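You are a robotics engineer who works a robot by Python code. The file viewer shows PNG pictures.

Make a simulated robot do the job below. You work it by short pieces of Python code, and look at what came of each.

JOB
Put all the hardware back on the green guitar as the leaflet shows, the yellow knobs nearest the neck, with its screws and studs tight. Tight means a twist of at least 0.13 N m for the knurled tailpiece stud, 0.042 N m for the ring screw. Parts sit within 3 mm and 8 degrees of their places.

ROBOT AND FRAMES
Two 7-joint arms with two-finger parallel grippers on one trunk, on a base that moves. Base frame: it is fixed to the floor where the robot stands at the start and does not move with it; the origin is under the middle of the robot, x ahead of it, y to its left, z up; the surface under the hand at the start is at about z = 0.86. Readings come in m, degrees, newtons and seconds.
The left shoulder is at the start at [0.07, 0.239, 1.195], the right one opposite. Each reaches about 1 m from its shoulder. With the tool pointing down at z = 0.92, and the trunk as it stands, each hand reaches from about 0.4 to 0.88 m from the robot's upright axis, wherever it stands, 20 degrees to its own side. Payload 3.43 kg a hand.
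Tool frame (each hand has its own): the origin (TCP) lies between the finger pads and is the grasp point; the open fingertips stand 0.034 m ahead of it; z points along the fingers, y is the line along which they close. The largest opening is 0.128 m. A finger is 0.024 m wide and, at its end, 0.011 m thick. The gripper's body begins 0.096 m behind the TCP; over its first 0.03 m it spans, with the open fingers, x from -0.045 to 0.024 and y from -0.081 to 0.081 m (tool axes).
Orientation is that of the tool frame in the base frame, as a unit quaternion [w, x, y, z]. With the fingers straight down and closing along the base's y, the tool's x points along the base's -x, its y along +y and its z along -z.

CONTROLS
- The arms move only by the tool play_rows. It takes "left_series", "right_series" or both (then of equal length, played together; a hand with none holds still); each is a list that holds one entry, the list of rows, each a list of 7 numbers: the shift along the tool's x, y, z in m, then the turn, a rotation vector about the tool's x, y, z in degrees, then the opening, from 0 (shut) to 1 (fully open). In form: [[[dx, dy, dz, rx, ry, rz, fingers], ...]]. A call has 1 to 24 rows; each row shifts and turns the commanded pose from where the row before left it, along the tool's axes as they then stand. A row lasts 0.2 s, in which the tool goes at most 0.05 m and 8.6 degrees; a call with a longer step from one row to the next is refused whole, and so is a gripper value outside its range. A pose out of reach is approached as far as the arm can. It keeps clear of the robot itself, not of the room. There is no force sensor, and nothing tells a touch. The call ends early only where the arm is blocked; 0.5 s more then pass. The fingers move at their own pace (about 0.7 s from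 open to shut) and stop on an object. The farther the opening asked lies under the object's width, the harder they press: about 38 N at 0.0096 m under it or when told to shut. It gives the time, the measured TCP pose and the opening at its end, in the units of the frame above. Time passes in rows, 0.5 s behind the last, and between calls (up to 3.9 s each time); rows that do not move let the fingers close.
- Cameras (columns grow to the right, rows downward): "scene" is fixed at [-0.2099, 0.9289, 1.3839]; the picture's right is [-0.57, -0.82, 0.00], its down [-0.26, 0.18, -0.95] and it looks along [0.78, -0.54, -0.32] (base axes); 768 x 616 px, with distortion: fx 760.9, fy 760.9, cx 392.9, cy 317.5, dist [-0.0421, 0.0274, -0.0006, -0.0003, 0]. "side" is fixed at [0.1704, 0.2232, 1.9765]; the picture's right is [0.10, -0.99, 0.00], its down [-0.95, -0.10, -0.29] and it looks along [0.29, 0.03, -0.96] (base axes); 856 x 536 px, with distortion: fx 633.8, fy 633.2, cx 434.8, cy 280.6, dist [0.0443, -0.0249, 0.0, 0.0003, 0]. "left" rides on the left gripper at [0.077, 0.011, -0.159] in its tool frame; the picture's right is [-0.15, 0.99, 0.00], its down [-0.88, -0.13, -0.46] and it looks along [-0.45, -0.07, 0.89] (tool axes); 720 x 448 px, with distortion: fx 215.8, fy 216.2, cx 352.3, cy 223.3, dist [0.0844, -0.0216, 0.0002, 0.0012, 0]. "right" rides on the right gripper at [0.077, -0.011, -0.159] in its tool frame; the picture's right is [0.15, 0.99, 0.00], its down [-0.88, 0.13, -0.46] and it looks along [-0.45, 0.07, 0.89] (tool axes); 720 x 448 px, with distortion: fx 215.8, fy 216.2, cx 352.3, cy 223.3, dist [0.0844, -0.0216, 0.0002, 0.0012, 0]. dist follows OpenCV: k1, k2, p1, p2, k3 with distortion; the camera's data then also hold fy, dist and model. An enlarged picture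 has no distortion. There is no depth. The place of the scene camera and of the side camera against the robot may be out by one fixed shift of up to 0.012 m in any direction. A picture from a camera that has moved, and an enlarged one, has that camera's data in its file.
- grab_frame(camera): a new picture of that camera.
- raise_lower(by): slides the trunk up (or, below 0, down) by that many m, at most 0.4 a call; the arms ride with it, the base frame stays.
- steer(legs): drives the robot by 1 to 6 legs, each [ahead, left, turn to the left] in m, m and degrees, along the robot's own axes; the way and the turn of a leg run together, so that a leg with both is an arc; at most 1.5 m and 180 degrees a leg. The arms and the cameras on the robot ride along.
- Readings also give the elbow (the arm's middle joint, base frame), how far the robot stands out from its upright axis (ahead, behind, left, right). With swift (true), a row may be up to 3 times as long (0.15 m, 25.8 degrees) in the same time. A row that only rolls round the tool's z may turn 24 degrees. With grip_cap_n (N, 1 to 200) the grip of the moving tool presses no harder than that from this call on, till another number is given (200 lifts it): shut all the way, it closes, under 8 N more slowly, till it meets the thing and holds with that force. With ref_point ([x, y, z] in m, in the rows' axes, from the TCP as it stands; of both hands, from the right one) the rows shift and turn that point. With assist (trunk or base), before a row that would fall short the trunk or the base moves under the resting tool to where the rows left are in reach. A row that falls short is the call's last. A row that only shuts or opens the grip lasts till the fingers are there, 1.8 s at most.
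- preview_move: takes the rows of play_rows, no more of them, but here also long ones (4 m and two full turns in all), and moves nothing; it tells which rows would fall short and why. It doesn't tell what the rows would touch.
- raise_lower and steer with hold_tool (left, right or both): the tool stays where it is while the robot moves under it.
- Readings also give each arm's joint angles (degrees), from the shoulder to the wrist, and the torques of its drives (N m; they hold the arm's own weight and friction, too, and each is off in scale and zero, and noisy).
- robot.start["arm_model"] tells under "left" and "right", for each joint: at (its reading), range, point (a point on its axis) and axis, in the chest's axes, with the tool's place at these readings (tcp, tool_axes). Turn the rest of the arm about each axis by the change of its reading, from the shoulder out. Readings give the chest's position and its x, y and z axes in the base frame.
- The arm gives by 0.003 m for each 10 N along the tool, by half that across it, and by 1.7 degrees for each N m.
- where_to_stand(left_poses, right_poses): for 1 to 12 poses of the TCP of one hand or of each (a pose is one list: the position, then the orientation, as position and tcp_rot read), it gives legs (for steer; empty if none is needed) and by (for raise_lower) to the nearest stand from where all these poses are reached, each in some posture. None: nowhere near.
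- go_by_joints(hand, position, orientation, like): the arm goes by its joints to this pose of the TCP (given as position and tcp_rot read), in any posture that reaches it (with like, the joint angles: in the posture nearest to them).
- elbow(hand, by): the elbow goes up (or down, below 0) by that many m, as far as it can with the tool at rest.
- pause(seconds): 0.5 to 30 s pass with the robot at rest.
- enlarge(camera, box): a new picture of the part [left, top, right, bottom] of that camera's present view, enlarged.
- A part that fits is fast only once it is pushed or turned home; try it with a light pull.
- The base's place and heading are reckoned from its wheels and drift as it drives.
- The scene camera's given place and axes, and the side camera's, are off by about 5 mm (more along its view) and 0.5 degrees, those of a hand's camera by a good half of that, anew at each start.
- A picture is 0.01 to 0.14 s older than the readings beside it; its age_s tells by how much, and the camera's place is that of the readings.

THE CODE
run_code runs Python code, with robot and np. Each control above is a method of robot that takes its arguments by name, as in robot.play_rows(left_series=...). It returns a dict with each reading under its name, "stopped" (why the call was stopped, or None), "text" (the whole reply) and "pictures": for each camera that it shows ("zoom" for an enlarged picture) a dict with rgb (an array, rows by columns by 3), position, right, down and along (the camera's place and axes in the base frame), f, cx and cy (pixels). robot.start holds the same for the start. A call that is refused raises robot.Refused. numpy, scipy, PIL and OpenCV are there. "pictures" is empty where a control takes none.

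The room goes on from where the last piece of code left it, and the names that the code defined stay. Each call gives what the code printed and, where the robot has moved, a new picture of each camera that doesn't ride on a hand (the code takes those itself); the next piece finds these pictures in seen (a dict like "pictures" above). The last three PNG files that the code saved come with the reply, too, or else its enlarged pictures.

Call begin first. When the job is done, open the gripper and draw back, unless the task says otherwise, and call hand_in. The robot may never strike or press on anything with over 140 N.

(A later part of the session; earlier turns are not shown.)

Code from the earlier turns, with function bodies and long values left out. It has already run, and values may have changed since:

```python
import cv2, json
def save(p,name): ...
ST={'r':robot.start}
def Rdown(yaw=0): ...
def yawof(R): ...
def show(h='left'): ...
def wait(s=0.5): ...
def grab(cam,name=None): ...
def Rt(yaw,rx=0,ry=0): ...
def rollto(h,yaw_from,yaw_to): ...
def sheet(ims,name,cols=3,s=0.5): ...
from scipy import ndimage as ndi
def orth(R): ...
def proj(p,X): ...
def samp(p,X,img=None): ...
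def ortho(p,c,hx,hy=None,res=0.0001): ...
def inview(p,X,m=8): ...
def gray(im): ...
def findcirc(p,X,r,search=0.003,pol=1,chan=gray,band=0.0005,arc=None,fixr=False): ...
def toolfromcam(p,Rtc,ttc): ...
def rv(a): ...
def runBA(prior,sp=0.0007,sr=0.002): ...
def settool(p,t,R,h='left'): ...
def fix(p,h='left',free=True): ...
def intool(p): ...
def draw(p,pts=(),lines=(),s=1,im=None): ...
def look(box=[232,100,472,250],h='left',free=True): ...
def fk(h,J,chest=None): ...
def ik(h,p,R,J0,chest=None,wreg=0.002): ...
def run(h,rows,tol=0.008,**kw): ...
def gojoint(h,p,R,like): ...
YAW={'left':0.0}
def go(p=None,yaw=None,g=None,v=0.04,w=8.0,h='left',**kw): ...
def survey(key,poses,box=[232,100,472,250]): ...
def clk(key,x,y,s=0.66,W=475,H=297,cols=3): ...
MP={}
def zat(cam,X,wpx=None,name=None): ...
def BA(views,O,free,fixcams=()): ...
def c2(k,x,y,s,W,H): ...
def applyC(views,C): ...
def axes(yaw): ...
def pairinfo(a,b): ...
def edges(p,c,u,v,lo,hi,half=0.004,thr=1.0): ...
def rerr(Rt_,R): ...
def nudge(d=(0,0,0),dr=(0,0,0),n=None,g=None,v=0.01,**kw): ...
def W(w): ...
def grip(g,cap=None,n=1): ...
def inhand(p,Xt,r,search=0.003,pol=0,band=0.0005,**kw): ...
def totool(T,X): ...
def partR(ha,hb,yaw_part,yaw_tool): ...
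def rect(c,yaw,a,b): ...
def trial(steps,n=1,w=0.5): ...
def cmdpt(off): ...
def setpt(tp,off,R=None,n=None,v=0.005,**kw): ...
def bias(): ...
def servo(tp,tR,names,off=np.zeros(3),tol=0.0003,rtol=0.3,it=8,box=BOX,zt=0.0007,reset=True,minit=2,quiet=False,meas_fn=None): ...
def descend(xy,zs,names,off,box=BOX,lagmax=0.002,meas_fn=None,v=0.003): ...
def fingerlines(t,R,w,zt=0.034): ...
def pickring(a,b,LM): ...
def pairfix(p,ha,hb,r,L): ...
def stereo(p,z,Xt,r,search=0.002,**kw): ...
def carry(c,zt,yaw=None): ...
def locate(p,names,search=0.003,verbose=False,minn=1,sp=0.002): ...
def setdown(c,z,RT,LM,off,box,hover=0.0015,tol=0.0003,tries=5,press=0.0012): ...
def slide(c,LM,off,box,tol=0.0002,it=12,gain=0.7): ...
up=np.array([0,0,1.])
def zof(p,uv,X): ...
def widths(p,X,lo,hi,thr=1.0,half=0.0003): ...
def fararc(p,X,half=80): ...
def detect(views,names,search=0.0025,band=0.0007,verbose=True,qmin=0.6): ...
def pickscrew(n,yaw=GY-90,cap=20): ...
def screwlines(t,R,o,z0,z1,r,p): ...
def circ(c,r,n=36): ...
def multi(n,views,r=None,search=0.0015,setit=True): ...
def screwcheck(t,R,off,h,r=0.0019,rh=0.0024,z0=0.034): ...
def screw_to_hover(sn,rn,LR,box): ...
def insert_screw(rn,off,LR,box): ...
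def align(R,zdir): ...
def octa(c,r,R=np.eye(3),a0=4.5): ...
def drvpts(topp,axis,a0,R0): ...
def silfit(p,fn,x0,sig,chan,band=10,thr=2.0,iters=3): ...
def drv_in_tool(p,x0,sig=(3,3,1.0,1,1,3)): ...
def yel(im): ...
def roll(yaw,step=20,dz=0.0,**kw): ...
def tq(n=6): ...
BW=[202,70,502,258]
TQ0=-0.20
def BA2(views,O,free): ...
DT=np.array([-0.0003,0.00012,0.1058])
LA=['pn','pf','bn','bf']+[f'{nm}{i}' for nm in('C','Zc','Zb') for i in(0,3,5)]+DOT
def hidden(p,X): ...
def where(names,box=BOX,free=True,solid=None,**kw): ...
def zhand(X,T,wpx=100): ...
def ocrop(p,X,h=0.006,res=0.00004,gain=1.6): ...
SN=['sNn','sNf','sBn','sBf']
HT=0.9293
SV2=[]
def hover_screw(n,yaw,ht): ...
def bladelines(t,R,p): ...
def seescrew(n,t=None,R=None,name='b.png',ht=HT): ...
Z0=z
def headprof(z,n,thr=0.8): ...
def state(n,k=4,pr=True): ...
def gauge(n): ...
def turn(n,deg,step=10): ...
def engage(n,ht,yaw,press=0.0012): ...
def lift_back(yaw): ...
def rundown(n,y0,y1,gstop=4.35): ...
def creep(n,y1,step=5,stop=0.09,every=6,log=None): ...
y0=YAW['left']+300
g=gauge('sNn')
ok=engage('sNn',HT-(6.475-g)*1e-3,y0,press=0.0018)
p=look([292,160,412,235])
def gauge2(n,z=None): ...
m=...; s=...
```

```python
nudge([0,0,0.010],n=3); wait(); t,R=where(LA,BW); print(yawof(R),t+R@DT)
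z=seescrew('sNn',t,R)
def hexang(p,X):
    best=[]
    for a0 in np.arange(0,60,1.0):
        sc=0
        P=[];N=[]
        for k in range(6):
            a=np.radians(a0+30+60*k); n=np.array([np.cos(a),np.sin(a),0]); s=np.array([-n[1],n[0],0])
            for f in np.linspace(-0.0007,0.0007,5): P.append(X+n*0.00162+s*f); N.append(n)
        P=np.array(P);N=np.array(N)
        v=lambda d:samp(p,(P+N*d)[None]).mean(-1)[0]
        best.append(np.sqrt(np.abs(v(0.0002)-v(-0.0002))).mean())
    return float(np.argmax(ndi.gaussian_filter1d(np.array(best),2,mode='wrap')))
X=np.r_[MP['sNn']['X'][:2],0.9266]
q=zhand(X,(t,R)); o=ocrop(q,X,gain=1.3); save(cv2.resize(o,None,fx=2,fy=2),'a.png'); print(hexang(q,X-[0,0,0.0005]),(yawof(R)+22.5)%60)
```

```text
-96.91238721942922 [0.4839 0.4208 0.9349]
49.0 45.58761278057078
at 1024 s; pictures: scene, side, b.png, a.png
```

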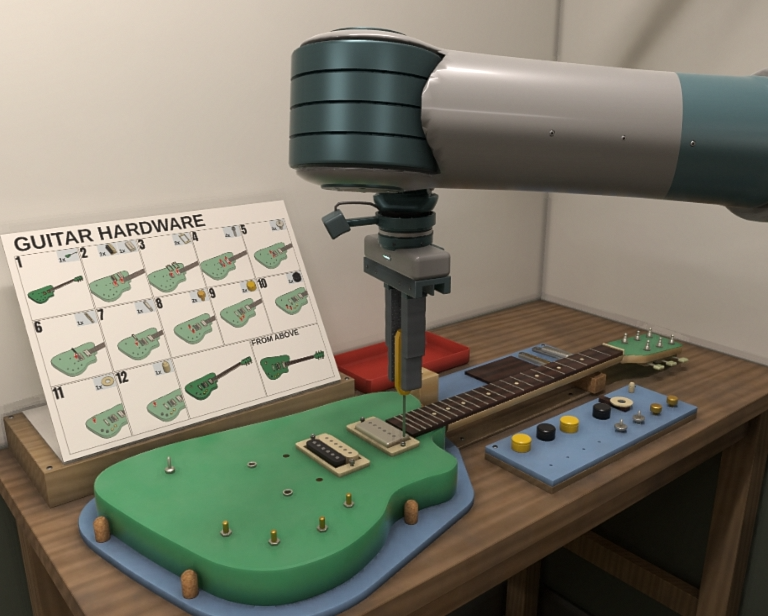

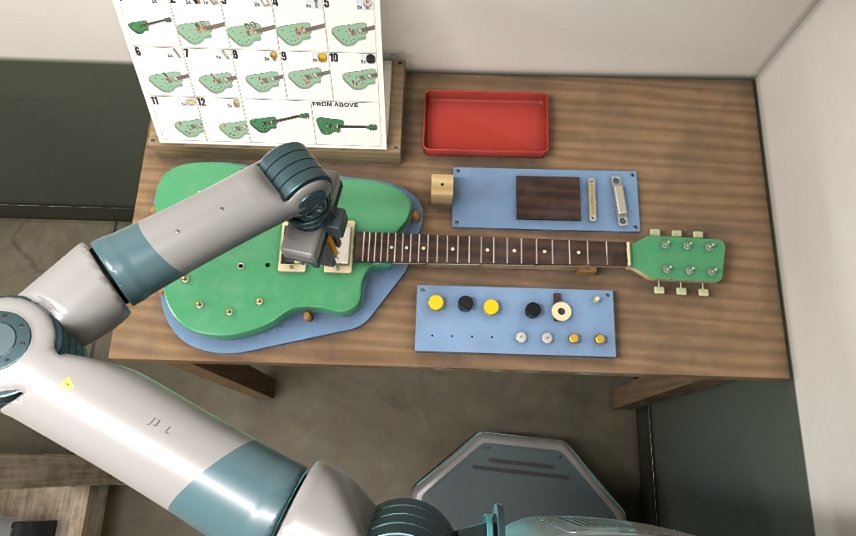

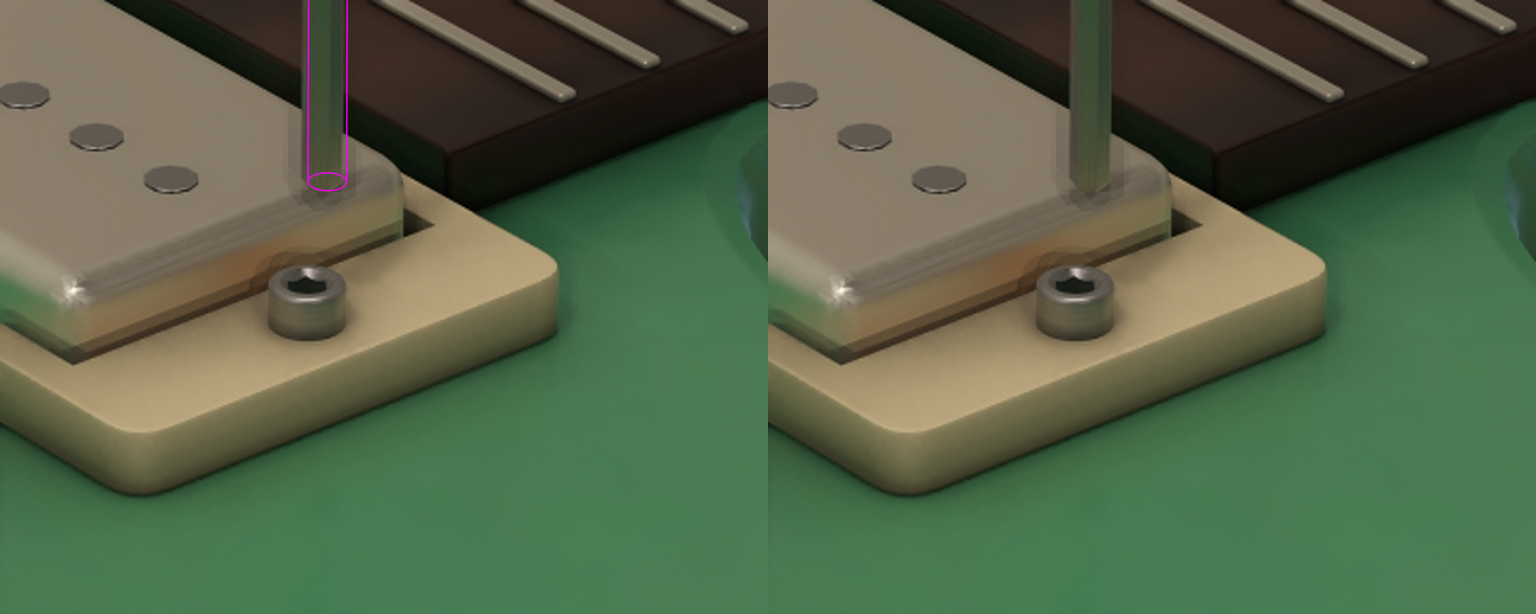

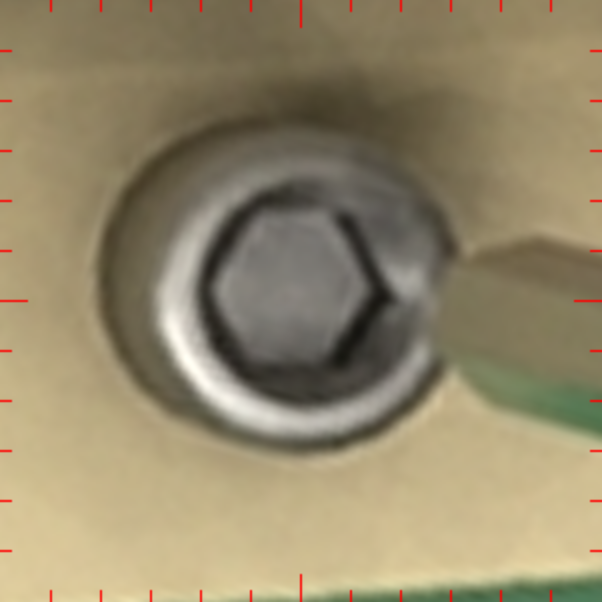

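```python
nudge([0,0,0.02],v=0.008); ims=[]; res=[]
for yw in(-96,-86,-76,-66,-56,-46):
    roll(yw); wait(); t,R=where(LA,BW); X=t+R@(DT-[0,0,0.012]); z=zat('scene',t+R@(DT-[0,0,0.008]),wpx=32)
    d=X-z['position']; az=np.degrees(np.arctan2(d[1],d[0])); E=widths(z,X,-0.003,0.003,0.8,0.004)
    print('yaw %.1f'%yawof(R),'assumed vertex vs view %.1f'%((yawof(R)+22.5-az)%60),E); ims.append(z['rgb'][60:420,230:390])
sheet(ims,'a.png',6,1.5)
```

```text
yaw -96.9 assumed vertex vs view 21.7 [(-1.0, 0.9), (-0.2, 2.6), (1.55, 1.9), (2.1, 4.1)]
yaw -86.7 assumed vertex vs view 32.0 [(-1.25, 2.4), (-0.6, 3.6), (1.2, 2.0), (2.05, 5.1)]
yaw -76.8 assumed vertex vs view 41.8 [(-1.3, 2.4), (-0.8, 2.8), (0.8, 1.4), (2.0, 5.5)]
yaw -66.7 assumed vertex vs view 51.9 [(-1.45, 1.9), (-1.15, 2.0), (0.35, 0.9), (1.8, 5.1)]
yaw -57.0 assumed vertex vs view 1.6 [(-1.4, 1.8), (0.0, 1.1), (1.55, 3.8)]
yaw -46.7 assumed vertex vs view 11.9 [(-1.6, 1.6), (-0.45, 1.7), (1.3, 3.5)]
at 1033 s; pictures: scene, side, a.png
```

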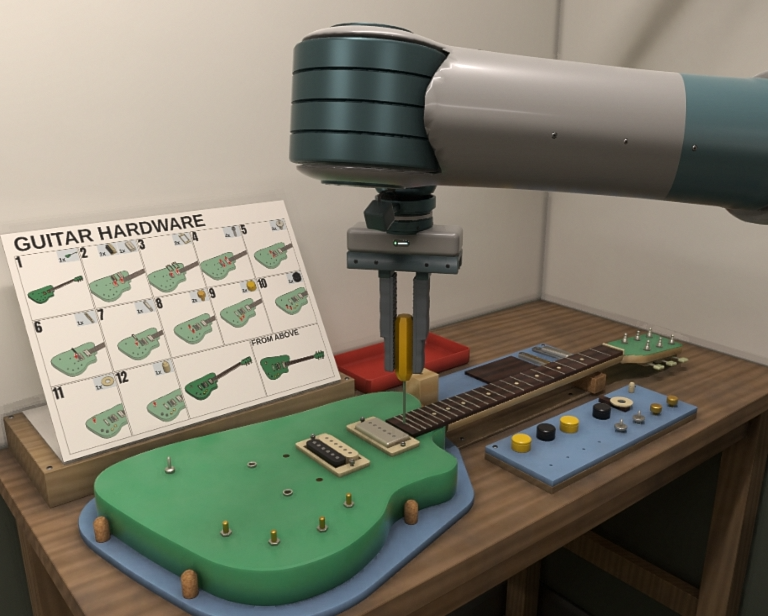

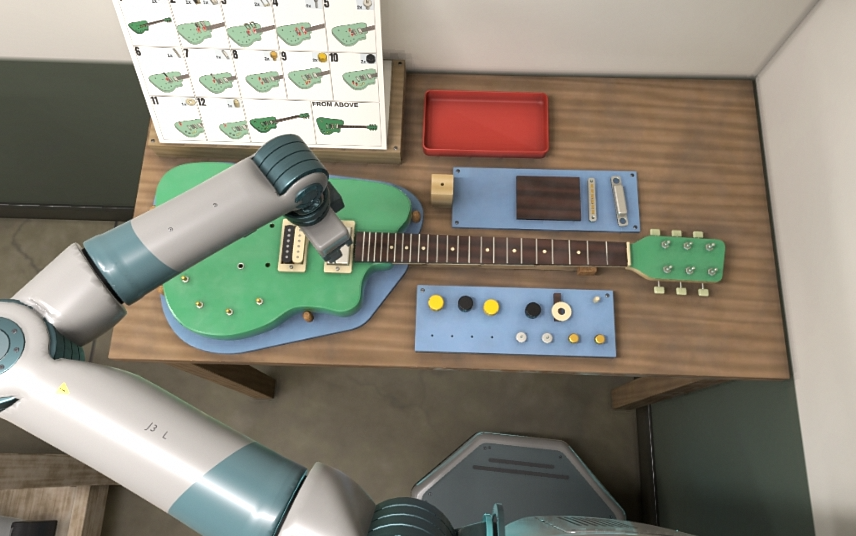

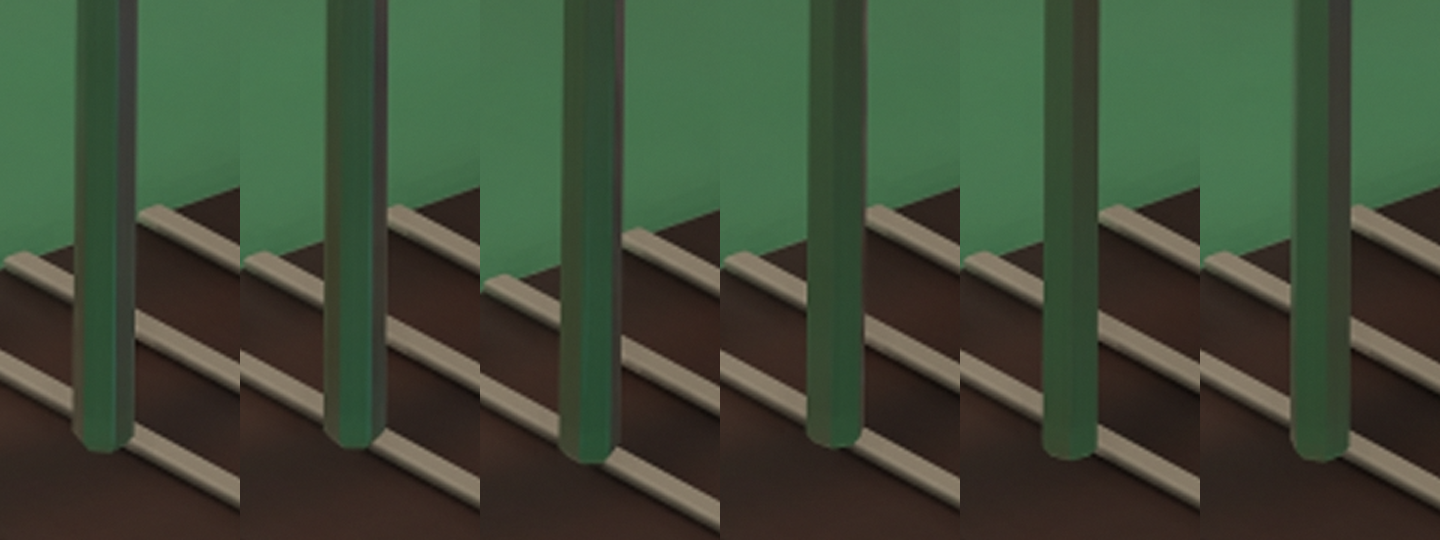

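```python
def hexang(p,X):
    o,xs,ys=ortho(p,X,0.003,res=0.00004); g=ndi.gaussian_filter(o.mean(-1),2.0); gx=-np.gradient(g,axis=0); gy=-np.gradient(g,axis=1)
    rr=np.hypot(*np.meshgrid(xs-X[0],ys-X[1],indexing='ij')); w=(gx*gx+gy*gy)**0.75*(rr<0.00185)*(rr>0.0008)
    s=(w*np.exp(6j*np.arctan2(gy,gx))).sum(); return round(float((np.degrees(np.angle(s))/6+30)%60),1),round(float(abs(s)/w.sum()),2)
print([hexang(q_,np.r_[MP[n]['X'][:2],HT-0.0008]) for q_,n in zip(SV2,SN*2)])
print(hexang(q,np.r_[MP['sNn']['X'][:2],0.9258]))
def tipcal(yaws=(-100,-10,80)):
    """lateral place of the blade from the scene view at several rolls"""
    global DT
    A=[];b=[]
    for yw in yaws:
        roll(yw); wait(); t,R=where(LA,BW); X=t+R@(DT-[0,0,0.008]); z=zat('scene',t+R@(DT-[0,0,0.004]),wpx=32)
        d=X-z['position']; d[2]=0; d/=np.linalg.norm(d); s=np.cross(up,d)
        E=[e for e in widths(z,X,-0.0035,0.0035,0.7,0.003)]
        pr=max(((a[1]*c[1],(a[0]+c[0])/2) for a in E for c in E if 2.8<c[0]-a[0]<3.6),default=None)
        print(yw,E,pr)
        if pr: A.append((s@R)[:2]); b.append(pr[1]*1e-3)
    x=np.linalg.lstsq(np.array(A),np.array(b),rcond=None)[0]; print('shift',x*1e3,'res',(np.array(A)@x-b)*1e3)
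    DT=DT+np.r_[x,0]; save(np.hstack([draw(z,lines=bladelines(t,R,z)),z['rgb']]),'b.png')
go([0.484,0.423,1.075]); tipcal((-150,-60,30,120)); print(DT)
```

```text
[(4.4, 0.63), (6.5, 0.4), (4.2, 0.62), (4.6, 0.56), (4.3, 0.73), (4.5, 0.57), (4.2, 0.58), (4.4, 0.47)]
(28.5, 0.47)
-150 [(-1.1, 7.9), (-0.2, 2.5), (2.25, 6.7)] (52.93000000000001, 0.575)
-60 [(-1.45, 8.3), (0.1, 1.2), (1.6, 6.8)] (56.440000000000005, 0.07500000000000007)
30 [(-2.45, 7.0), (-1.65, 3.7), (-1.3, 1.9), (0.1, 0.9), (0.95, 7.3)] (51.1, -0.7500000000000001)
120 [(-1.9, 9.0), (-0.75, 3.2), (-0.4, 1.8), (1.1, 7.8)] (70.2, -0.3999999999999999)
shift [ 0.6999 -0.0641] res [0.0886 0.1621 0.0886 0.163 ]
[0.0004 0.0001 0.1058]
at 1043 s; pictures: scene, side, b.png
```

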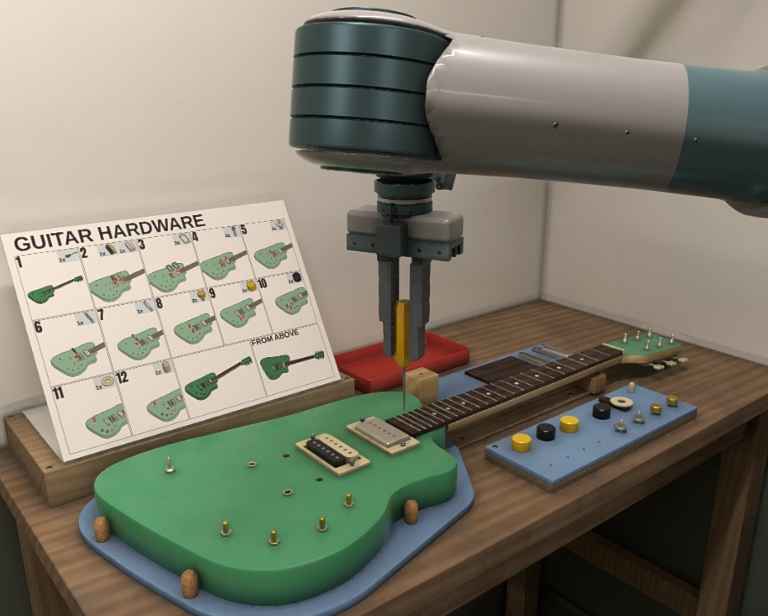

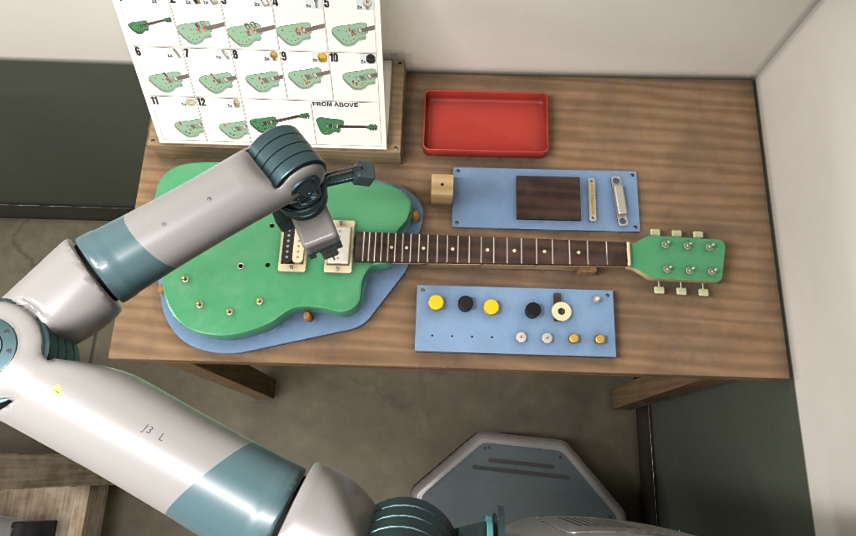

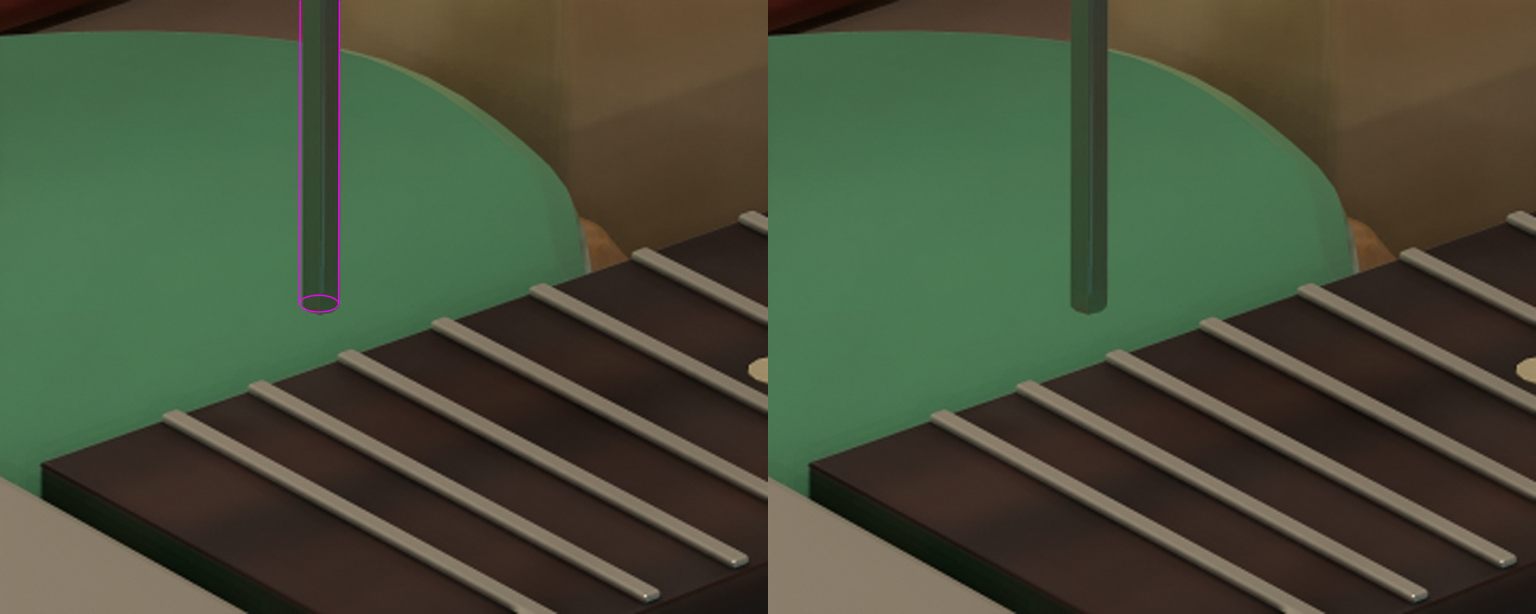

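```python
HS=0.9266; n='sNn'; h=MP[n]['X']
roll(66.0); setpt([h[0],h[1],HS+0.008],DT,Rdown(66),v=0.01); wait()
servo([h[0],h[1],HS+0.002],Rdown(66),LA,DT,box=BW,minit=4,it=6,tol=0.0004,rtol=0.6)
def jt(k=6):
    return np.mean([wait()['left_joint torques'] for i in range(k)],0)
J0_=jt(10)
for d in(0.5,1.5,2.5,3.5,4.5,5.5):
    setpt(np.array([h[0],h[1],HS-d*1e-3])-bias(),DT,v=0.002); wait(); a,m=state(n,1,False); print('cmd depth',d,'depth %.2f'%((HS-a[2])*1e3),'xy',((a-h)[:2]*1e3).round(2),(jt(6)-J0_).round(2))
t,R=ST['p']['T']; seescrew(n,t,R);
```

```text
servo 0 e [-0.68  0.61 -7.84] rot [ 0.23 -0.11  0.42] b [ 0.68 -0.61  1.84] 4 0.14
  servo 1 e [ 0.23  0.58 -0.88] rot [-0.11  0.17 -0.17] b [ 0.44 -1.19  2.72] 4 0.12
  servo 2 e [-0.36  0.21 -0.19] rot [-0.03  0.08 -0.02] b [ 0.92 -1.11  2.47] 4 0.27
  servo 3 e [ 0.04  0.   -0.26] rot [-0.03  0.08 -0.03] b [ 0.64 -0.97  2.6 ] 4 0.31
cmd depth 0.5 depth -1.17 xy [-0.47  0.77] [-0.   -0.07 -0.03  0.06  0.    0.03 -0.  ]
cmd depth 1.5 depth 0.46 xy [-0.53  0.07] [ 0.01 -0.06 -0.15  0.13 -0.   -0.   -0.01]
cmd depth 2.5 depth 0.83 xy [-0.11  0.33] [-0.02  0.12  0.    0.15 -0.01  0.   -0.  ]
cmd depth 3.5 depth 0.99 xy [0.05 0.01] [-0.66  0.6  -0.77 -0.43 -0.48  0.02  0.02]
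cmd depth 4.5 depth 1.31 xy [-0.01 -0.06] [-1.61 -0.02 -1.41 -0.05 -0.13  0.43  0.01]
cmd depth 5.5 depth 1.15 xy [ 0.14 -0.  ] [-2.47  0.3  -1.86 -0.14 -0.39  0.59 -0.02]
at 1079 s; pictures: scene, side, b.png
```

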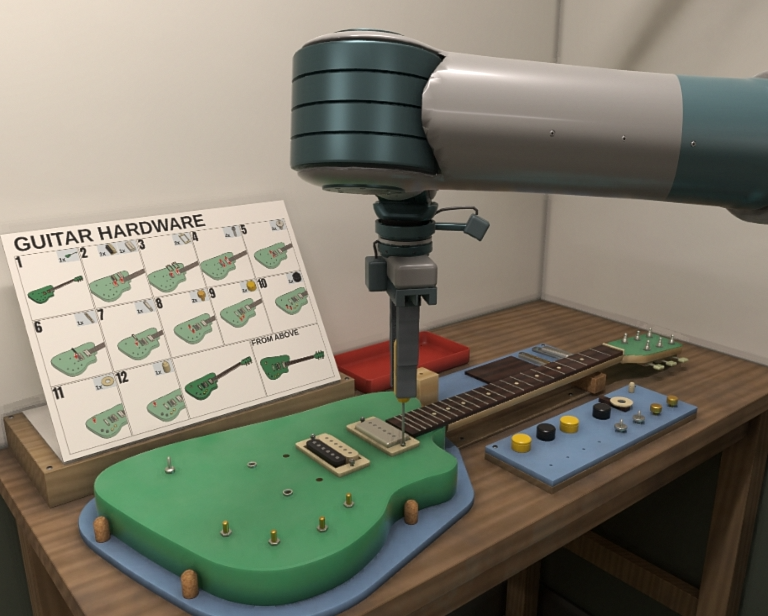

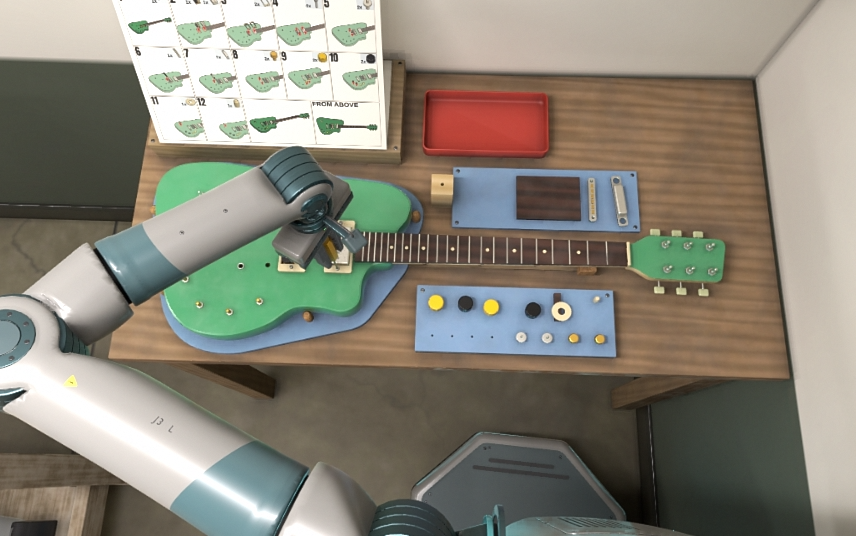

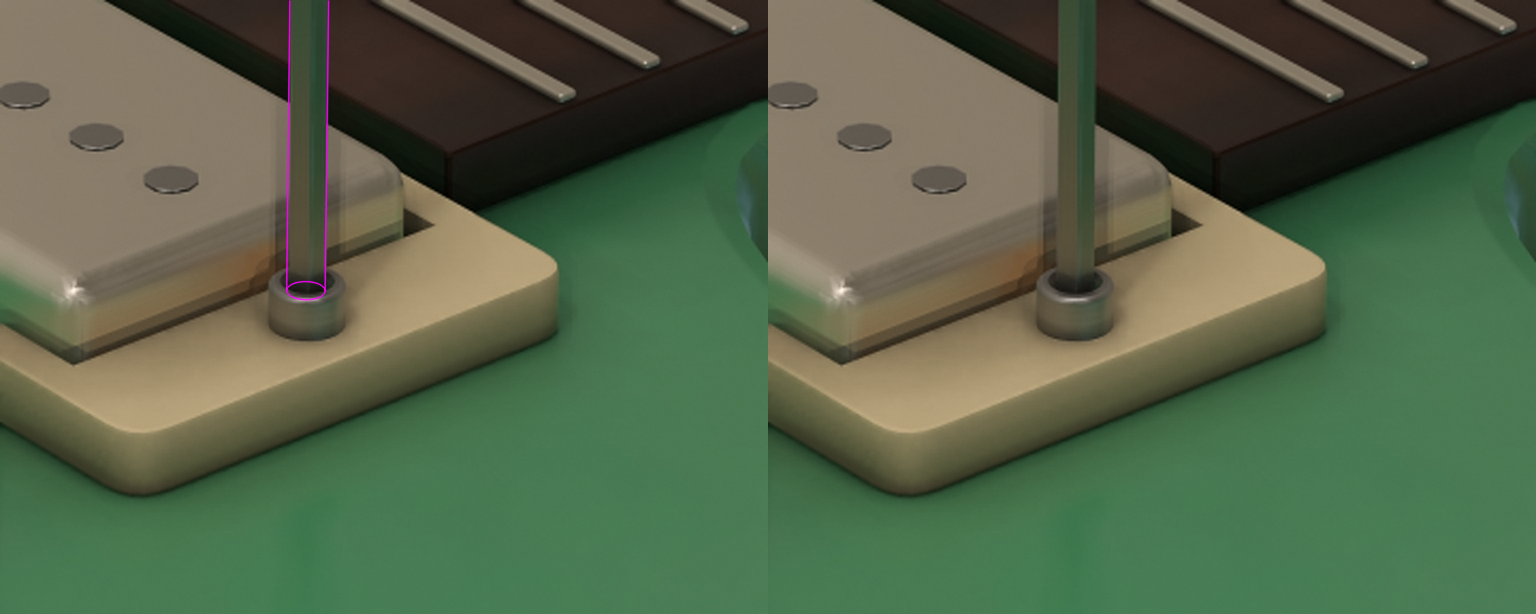

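```python
for i in range(10):
    t0=ST['r']['t']; roll(YAW['left']-5); dt=ST['r']['t']-t0; m0=ST['r']['left_joint torques'][6]-TQ0; T=[wait()['left_joint torques'] for k in range(5)]; T=np.array(T)
    t,R=where(LA,BW,free=False); a=t+R@DT
    print('yaw %.1f'%yawof(R),'depth %.2f'%((HS-a[2])*1e3),'xy',((a-h)[:2]*1e3).round(2),'dt %.1f first %.2f'%(dt,m0),(T[:,6]-TQ0).round(2),'F %.1f'%(-(T[:,0].mean()-J0_[0])/0.42),'g %.3f'%gauge2(n))
```

```text
yaw 61.1 depth 1.50 xy [ 0.08 -0.03] dt 0.7 first -0.07 [-0.01 -0.06  0.01  0.03 -0.06] F 5.3 g 3.770
yaw 56.3 depth 1.37 xy [ 0.18 -0.06] dt 0.8 first 0.00 [-0.04  0.01 -0.07  0.06  0.01] F 4.4 g 3.767
yaw 51.2 depth 1.36 xy [0.11 0.03] dt 0.7 first -0.05 [ 0.04  0.02 -0.03  0.03  0.02] F 5.3 g 3.763
yaw 46.2 depth 1.44 xy [ 0.15 -0.06] dt 0.7 first -0.13 [-0.04  0.04 -0.02  0.01  0.  ] F 6.0 g 3.759
yaw 41.1 depth 1.46 xy [ 0.14 -0.01] dt 0.7 first -0.08 [-0.02  0.02  0.03 -0.01  0.12] F 6.1 g 3.760
yaw 36.1 depth 2.49 xy [0.1  0.01] dt 0.8 first 0.05 [-0.02 -0.03  0.02  0.02  0.02] F 4.3 g 3.766
yaw 31.0 depth 2.55 xy [0.14 0.06] dt 0.8 first 0.00 [-0.02  0.02  0.04  0.02  0.03] F 5.2 g 3.766
yaw 26.2 depth 2.56 xy [0.1  0.13] dt 0.8 first -0.04 [-0.02 -0.06  0.06  0.   -0.03] F 4.0 g 3.763
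yaw 21.2 depth 2.62 xy [0.07 0.13] dt 0.9 first -0.02 [-0.05  0.   -0.04  0.01 -0.02] F 4.1 g 3.762
yaw 16.1 depth 2.60 xy [0.07 0.07] dt 0.7 first -0.02 [ 0.   -0.02 -0.05 -0.06  0.03] F 4.8 g 3.755
at 1113 s; pictures: scene, side, 2175_zoom.png, 2182_zoom.png, 2183_zoom.png
```

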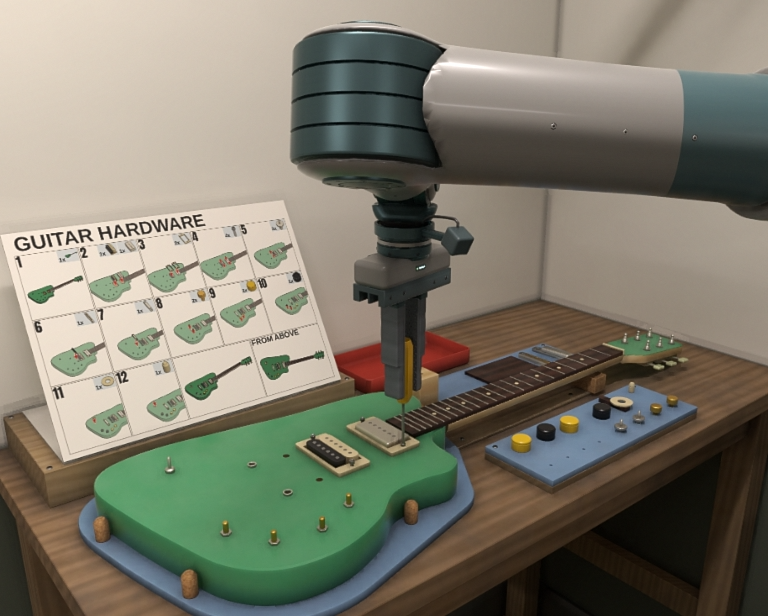

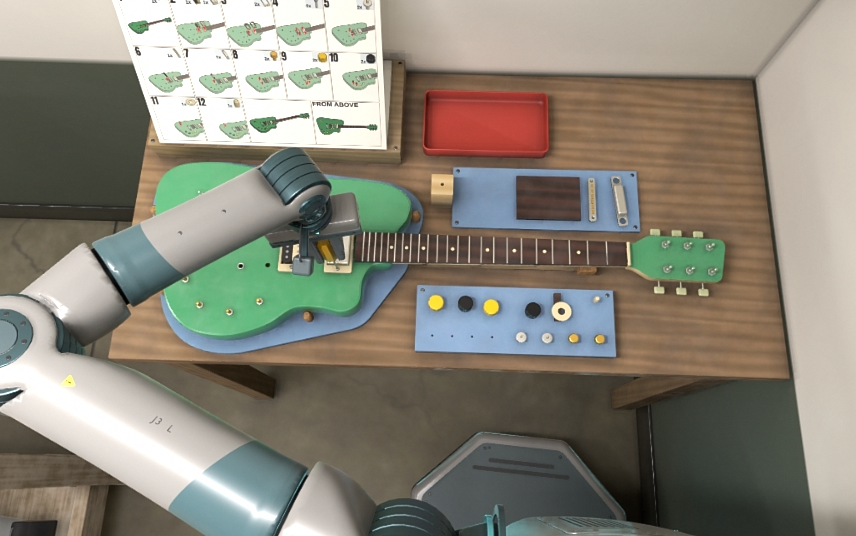

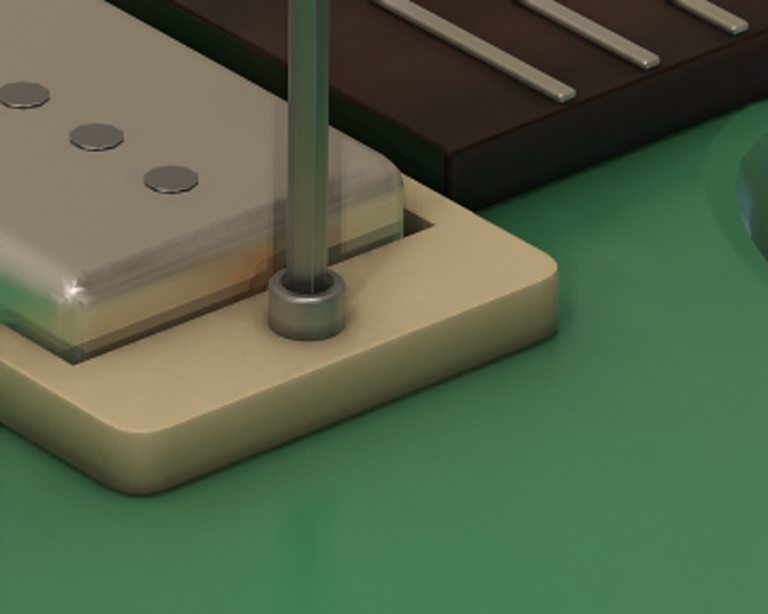

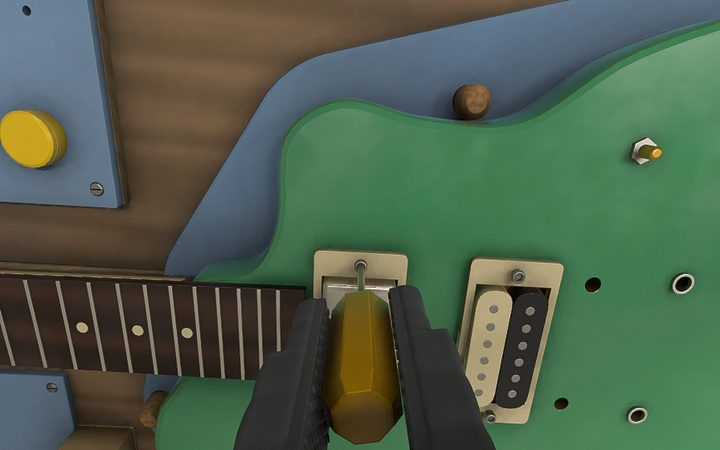

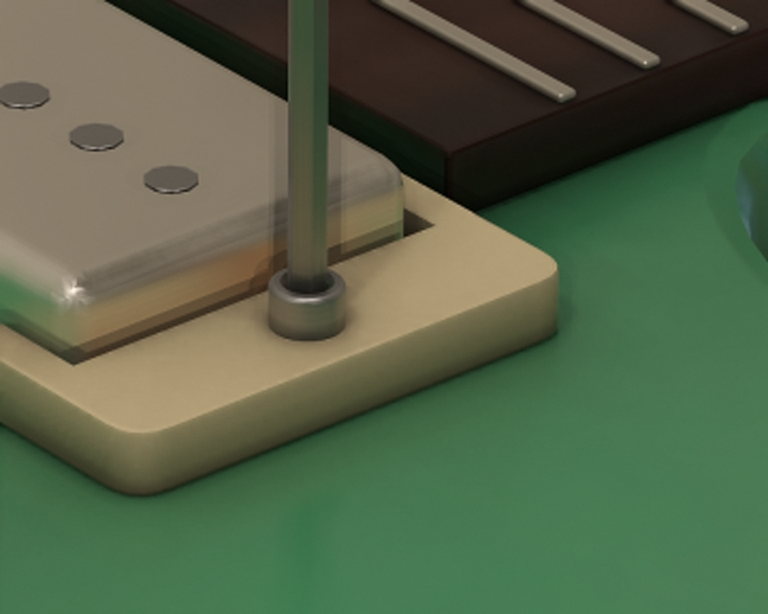

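```python
for i in range(2):
    roll(YAW['left']-5); m0=ST['r']['left_joint torques'][6]-TQ0; m,s=tq(10); print('first %.2f mean %.3f'%(m0,m-TQ0),ST['r']['left_gripper_width'],'g %.3f'%gauge2(n))
t,R=where(LA,BW,free=False); yb=yawof(R); print('yaw',yb,'blade eff',(yb+22.5-30)%60)
nudge([0,0,0.018],n=4); wait(); t,R=where(LA,BW)
X=np.r_[h[:2],HS-0.0008]; q=zhand(X,(t,R)); print(hexang(q,X)); save(cv2.resize(ocrop(q,X,gain=1.3),None,fx=2,fy=2),'a.png'); print(gauge2(n))
```

```text
first 0.01 mean -0.003 0.0228 g 3.754
first 0.02 mean -0.003 0.0228 g 3.752
yaw 6.189638974597333 blade eff 58.68963897459733
(3.6, 0.51)
3.764345865019027
at 1126 s; pictures: scene, side, a.png
```

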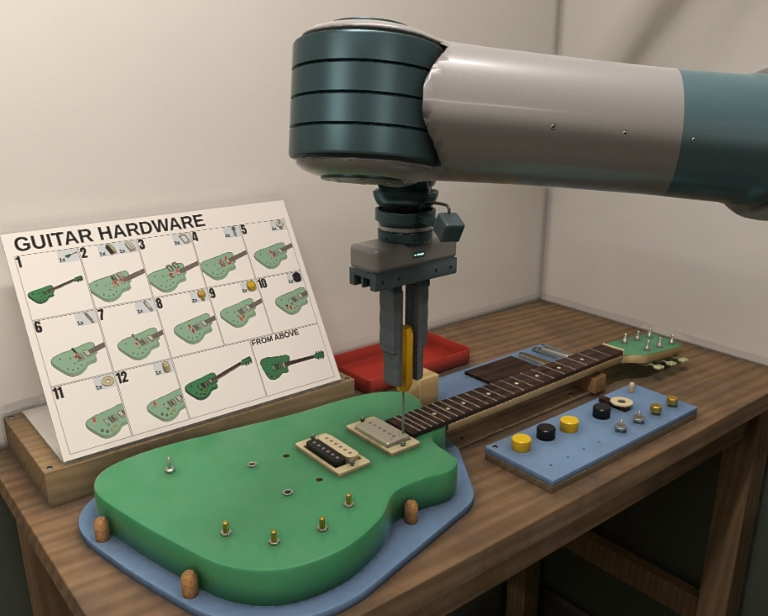

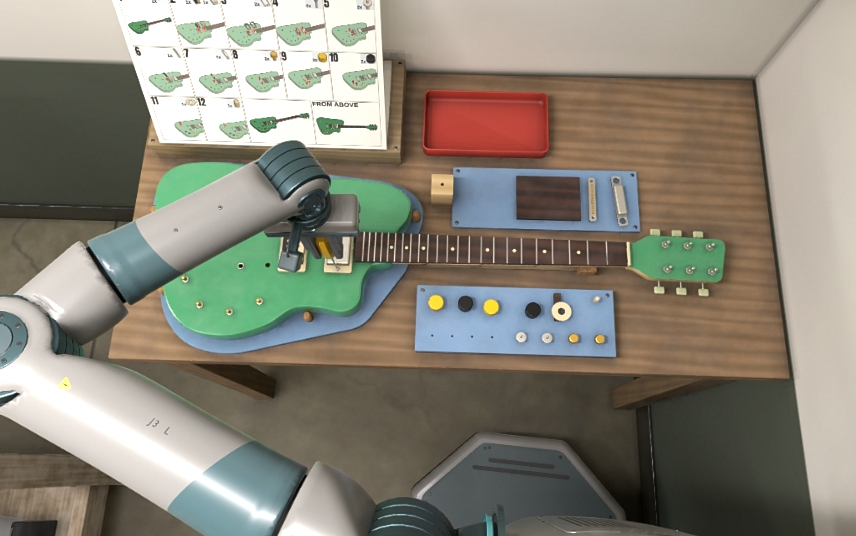

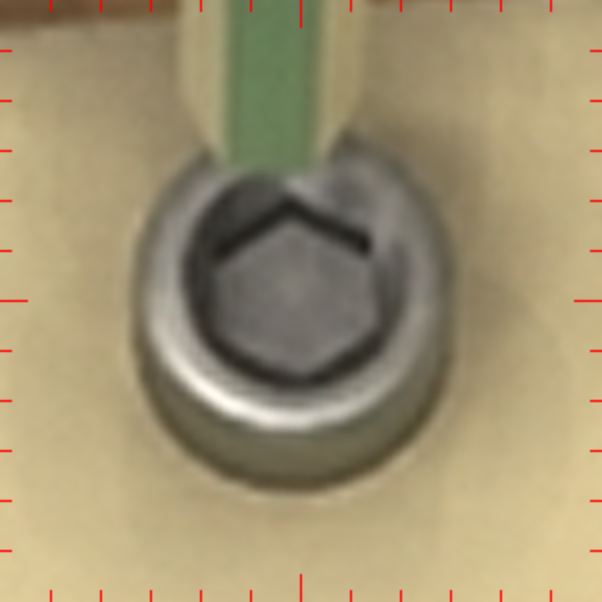

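```python
PITCH=0.0006
def engage(n,ht,yaw,press=0.002):
    h=MP[n]['X']
    for k in range(4):
        servo([h[0],h[1],ht+0.002],Rdown(yaw),LA,DT,box=BW,minit=3 if k==0 else 2,it=5,tol=0.0004,rtol=0.6,quiet=True,reset=(k==0))
        setpt(np.array([h[0],h[1],ht-0.0025-press])-bias(),DT,v=0.002); wait()
        for d in(0,-6,12,-18,24):
            if d: roll(YAW['left']+d,step=6); wait()
            a,_=state(n,1,False); print('   engage depth %.2f'%((ht-a[2])*1e3),'xy',((a-h)[:2]*1e3).round(2))
            if a[2]<ht-0.002: return True
            if a[2]>ht-0.0004: break
        nudge([0,0,0.006],n=2); roll(yaw); wait()
    return False
roll(71.0); print(engage(n,HS,71.0))
LOG=[]
def creep2(n,y1,step=8,stop=0.07,k=8):
    while YAW['left']-step>=y1:
        roll(YAW['left']-step); m0=ST['r']['left_joint torques'][6]-TQ0; v=[wait()['left_joint torques'][6]-TQ0 for i in range(k)]; m=np.mean(v)
        if m<-stop*0.7: v+=[wait()['left_joint torques'][6]-TQ0 for i in range(12)]; m=np.mean(v)
        LOG.append((n,YAW['left'],m0,m)); print('%.0f: %.2f %.3f'%(YAW['left'],m0,m),end=' | ')
        if m<-stop or ST['r']['left_gripper_width']>0.0233: print(); return m
    print()
m=creep2(n,-100); print(m); a,_=state(n,4); print('depth',(HS-a[2])*1e3,gauge2(n))
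```

```text
servo 4 e [-0.25 -0.29  0.47] rot [-0.11  0.07 -0.1 ] b [ 0.25 -0.22  2.98] 5 0.42
   engage depth 2.55 xy [0.14 0.04]
True
64: -0.02 -0.015 | 56: -0.02 0.024 | 48: 0.04 -0.012 | 40: -0.02 -0.009 | 32: -0.05 0.006 | 24: -0.09 -0.009 | 16: 0.05 0.023 | 8: -0.02 0.009 | -0: -0.03 -0.024 | -8: 0.02 -0.024 | -16: -0.05 0.024 | -24: -0.06 -0.011 | -32: 0.00 -0.004 | -40: -0.05 0.043 | -48: 0.00 0.005 | -56: -0.04 -0.021 | -64: -0.02 -0.001 | -72: 0.02 0.009 | -80: -0.01 0.000 | -88: -0.01 0.000 | -96: -0.05 0.003 | 
None
yaw -96.2 act -97.1 tipz 0.9239 xy [ 0.1  -0.06] lag 1.8 tq -0.052 w 0.0228 J7 -50.8 10
depth 2.7307213036027456 3.7306784628444247
at 1243 s; pictures: scene, side, 2233_zoom.png, 2423_zoom.png, 2427_zoom.png
```

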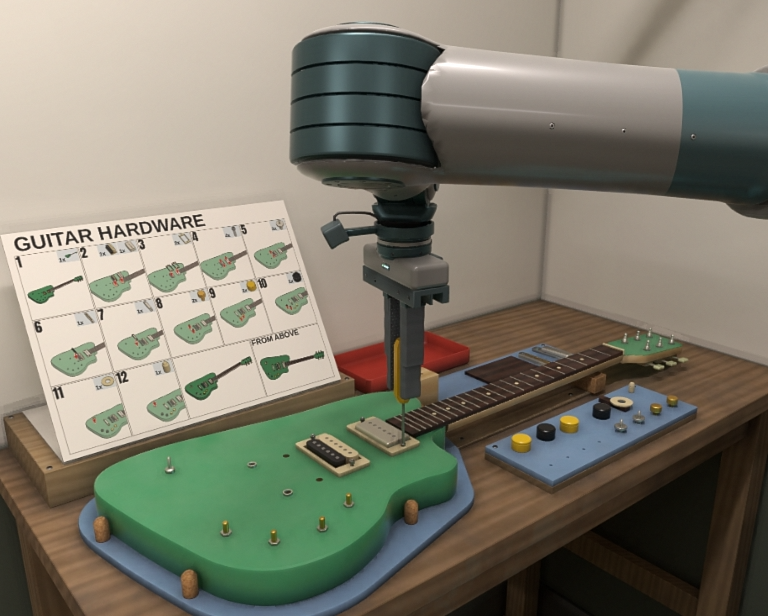

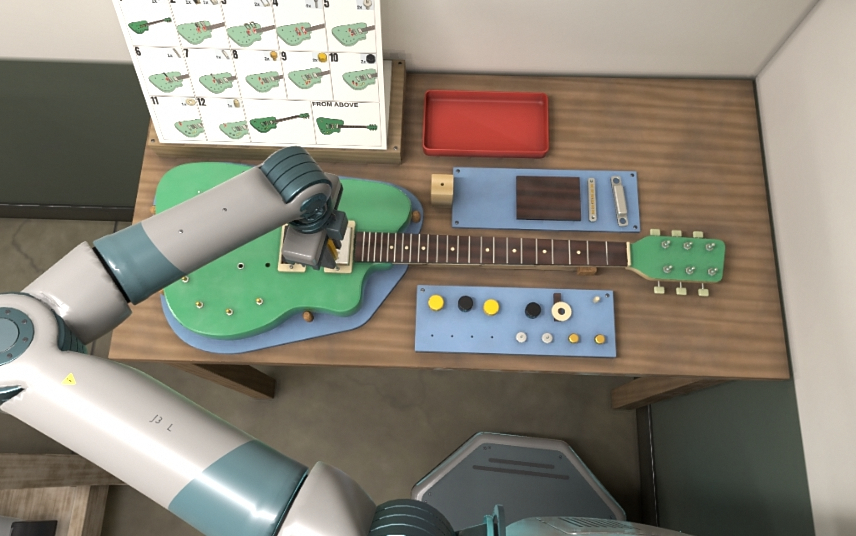

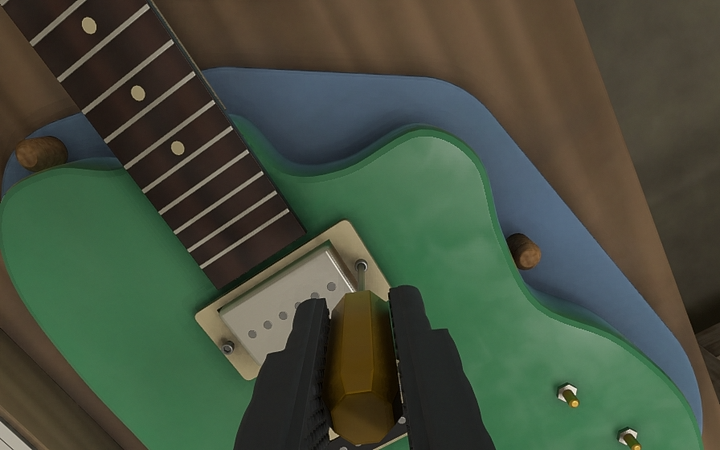

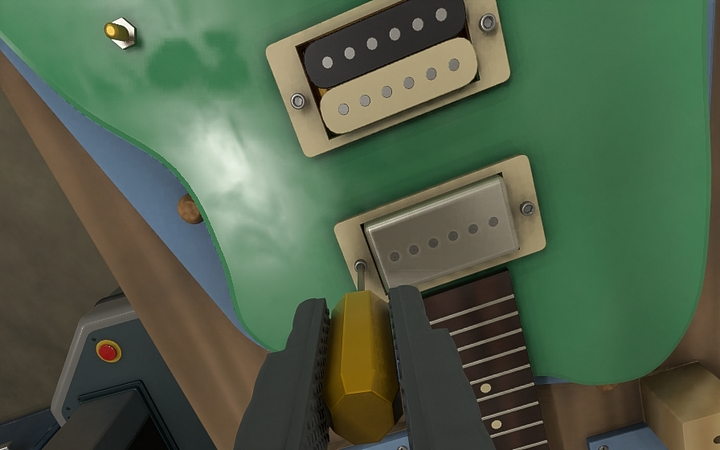

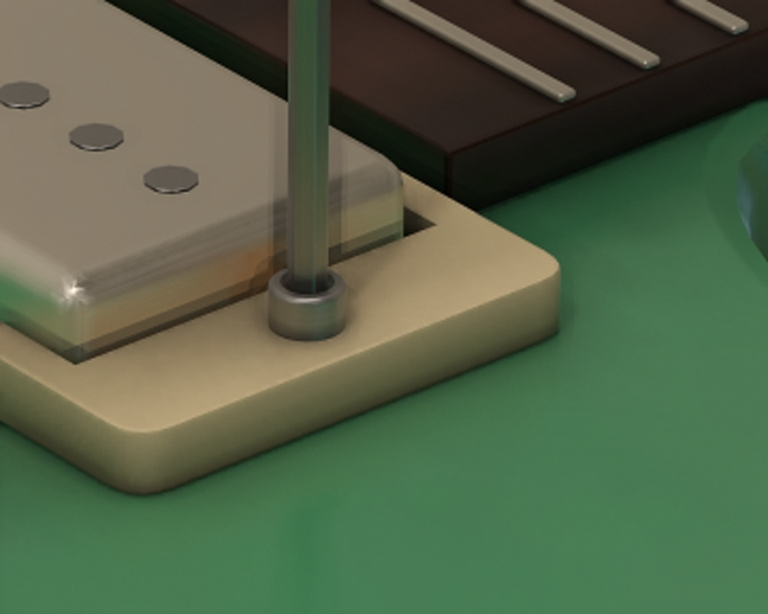

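```python
def stream(step,N):
    out=[]
    for i in range(N):
        t0=ST['r']['t']; roll(YAW['left']-step); out.append((ST['r']['t']-t0,ST['r']['left_joint torques'][6]-TQ0))
    out=np.array(out); print('step',step,'dt',out[:,0].mean().round(2),'tq mean %.3f +- %.3f'%(out[3:,1].mean(),out[3:,1].std()/np.sqrt(N-3)),'min',out[:,1].min().round(2)); return out
for s,N in((0.3,40),(0.8,25),(2,12)): o=stream(s,N)
print('rest',tq(20)[0]-TQ0,gauge2(n)); t,R=where(LA,BW,free=False); yb=yawof(R); print('blade eff',(yb-7.5)%60)
nudge([0,0,0.018],n=4); wait(); t,R=where(LA,BW); q=zhand(X,(t,R)); print('socket',hexang(q,X))
roll(YAW['left']+90)
for s,N in((0.3,40),(0.8,25),(2,12)): o=stream(s,N)
print('rest',tq(20)[0]-TQ0)
```

```text
step 0.3 dt 0.43 tq mean -0.028 +- 0.008 min -0.11
step 0.8 dt 0.64 tq mean -0.030 +- 0.007 min -0.07
step 2 dt 0.68 tq mean -0.027 +- 0.009 min -0.07
rest -0.014000000000000012 3.6908006398504596
blade eff 19.332480029224996
socket (58.1, 0.56)
step 0.3 dt 0.45 tq mean -0.012 +- 0.007 min -0.1
step 0.8 dt 0.56 tq mean -0.015 +- 0.008 min -0.11
step 2 dt 0.63 tq mean 0.008 +- 0.012 min -0.05
rest 0.0040000000000000036
at 1348 s; pictures: scene, side, 2526_zoom.png, 2529_zoom.png, 2530_zoom.png
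```

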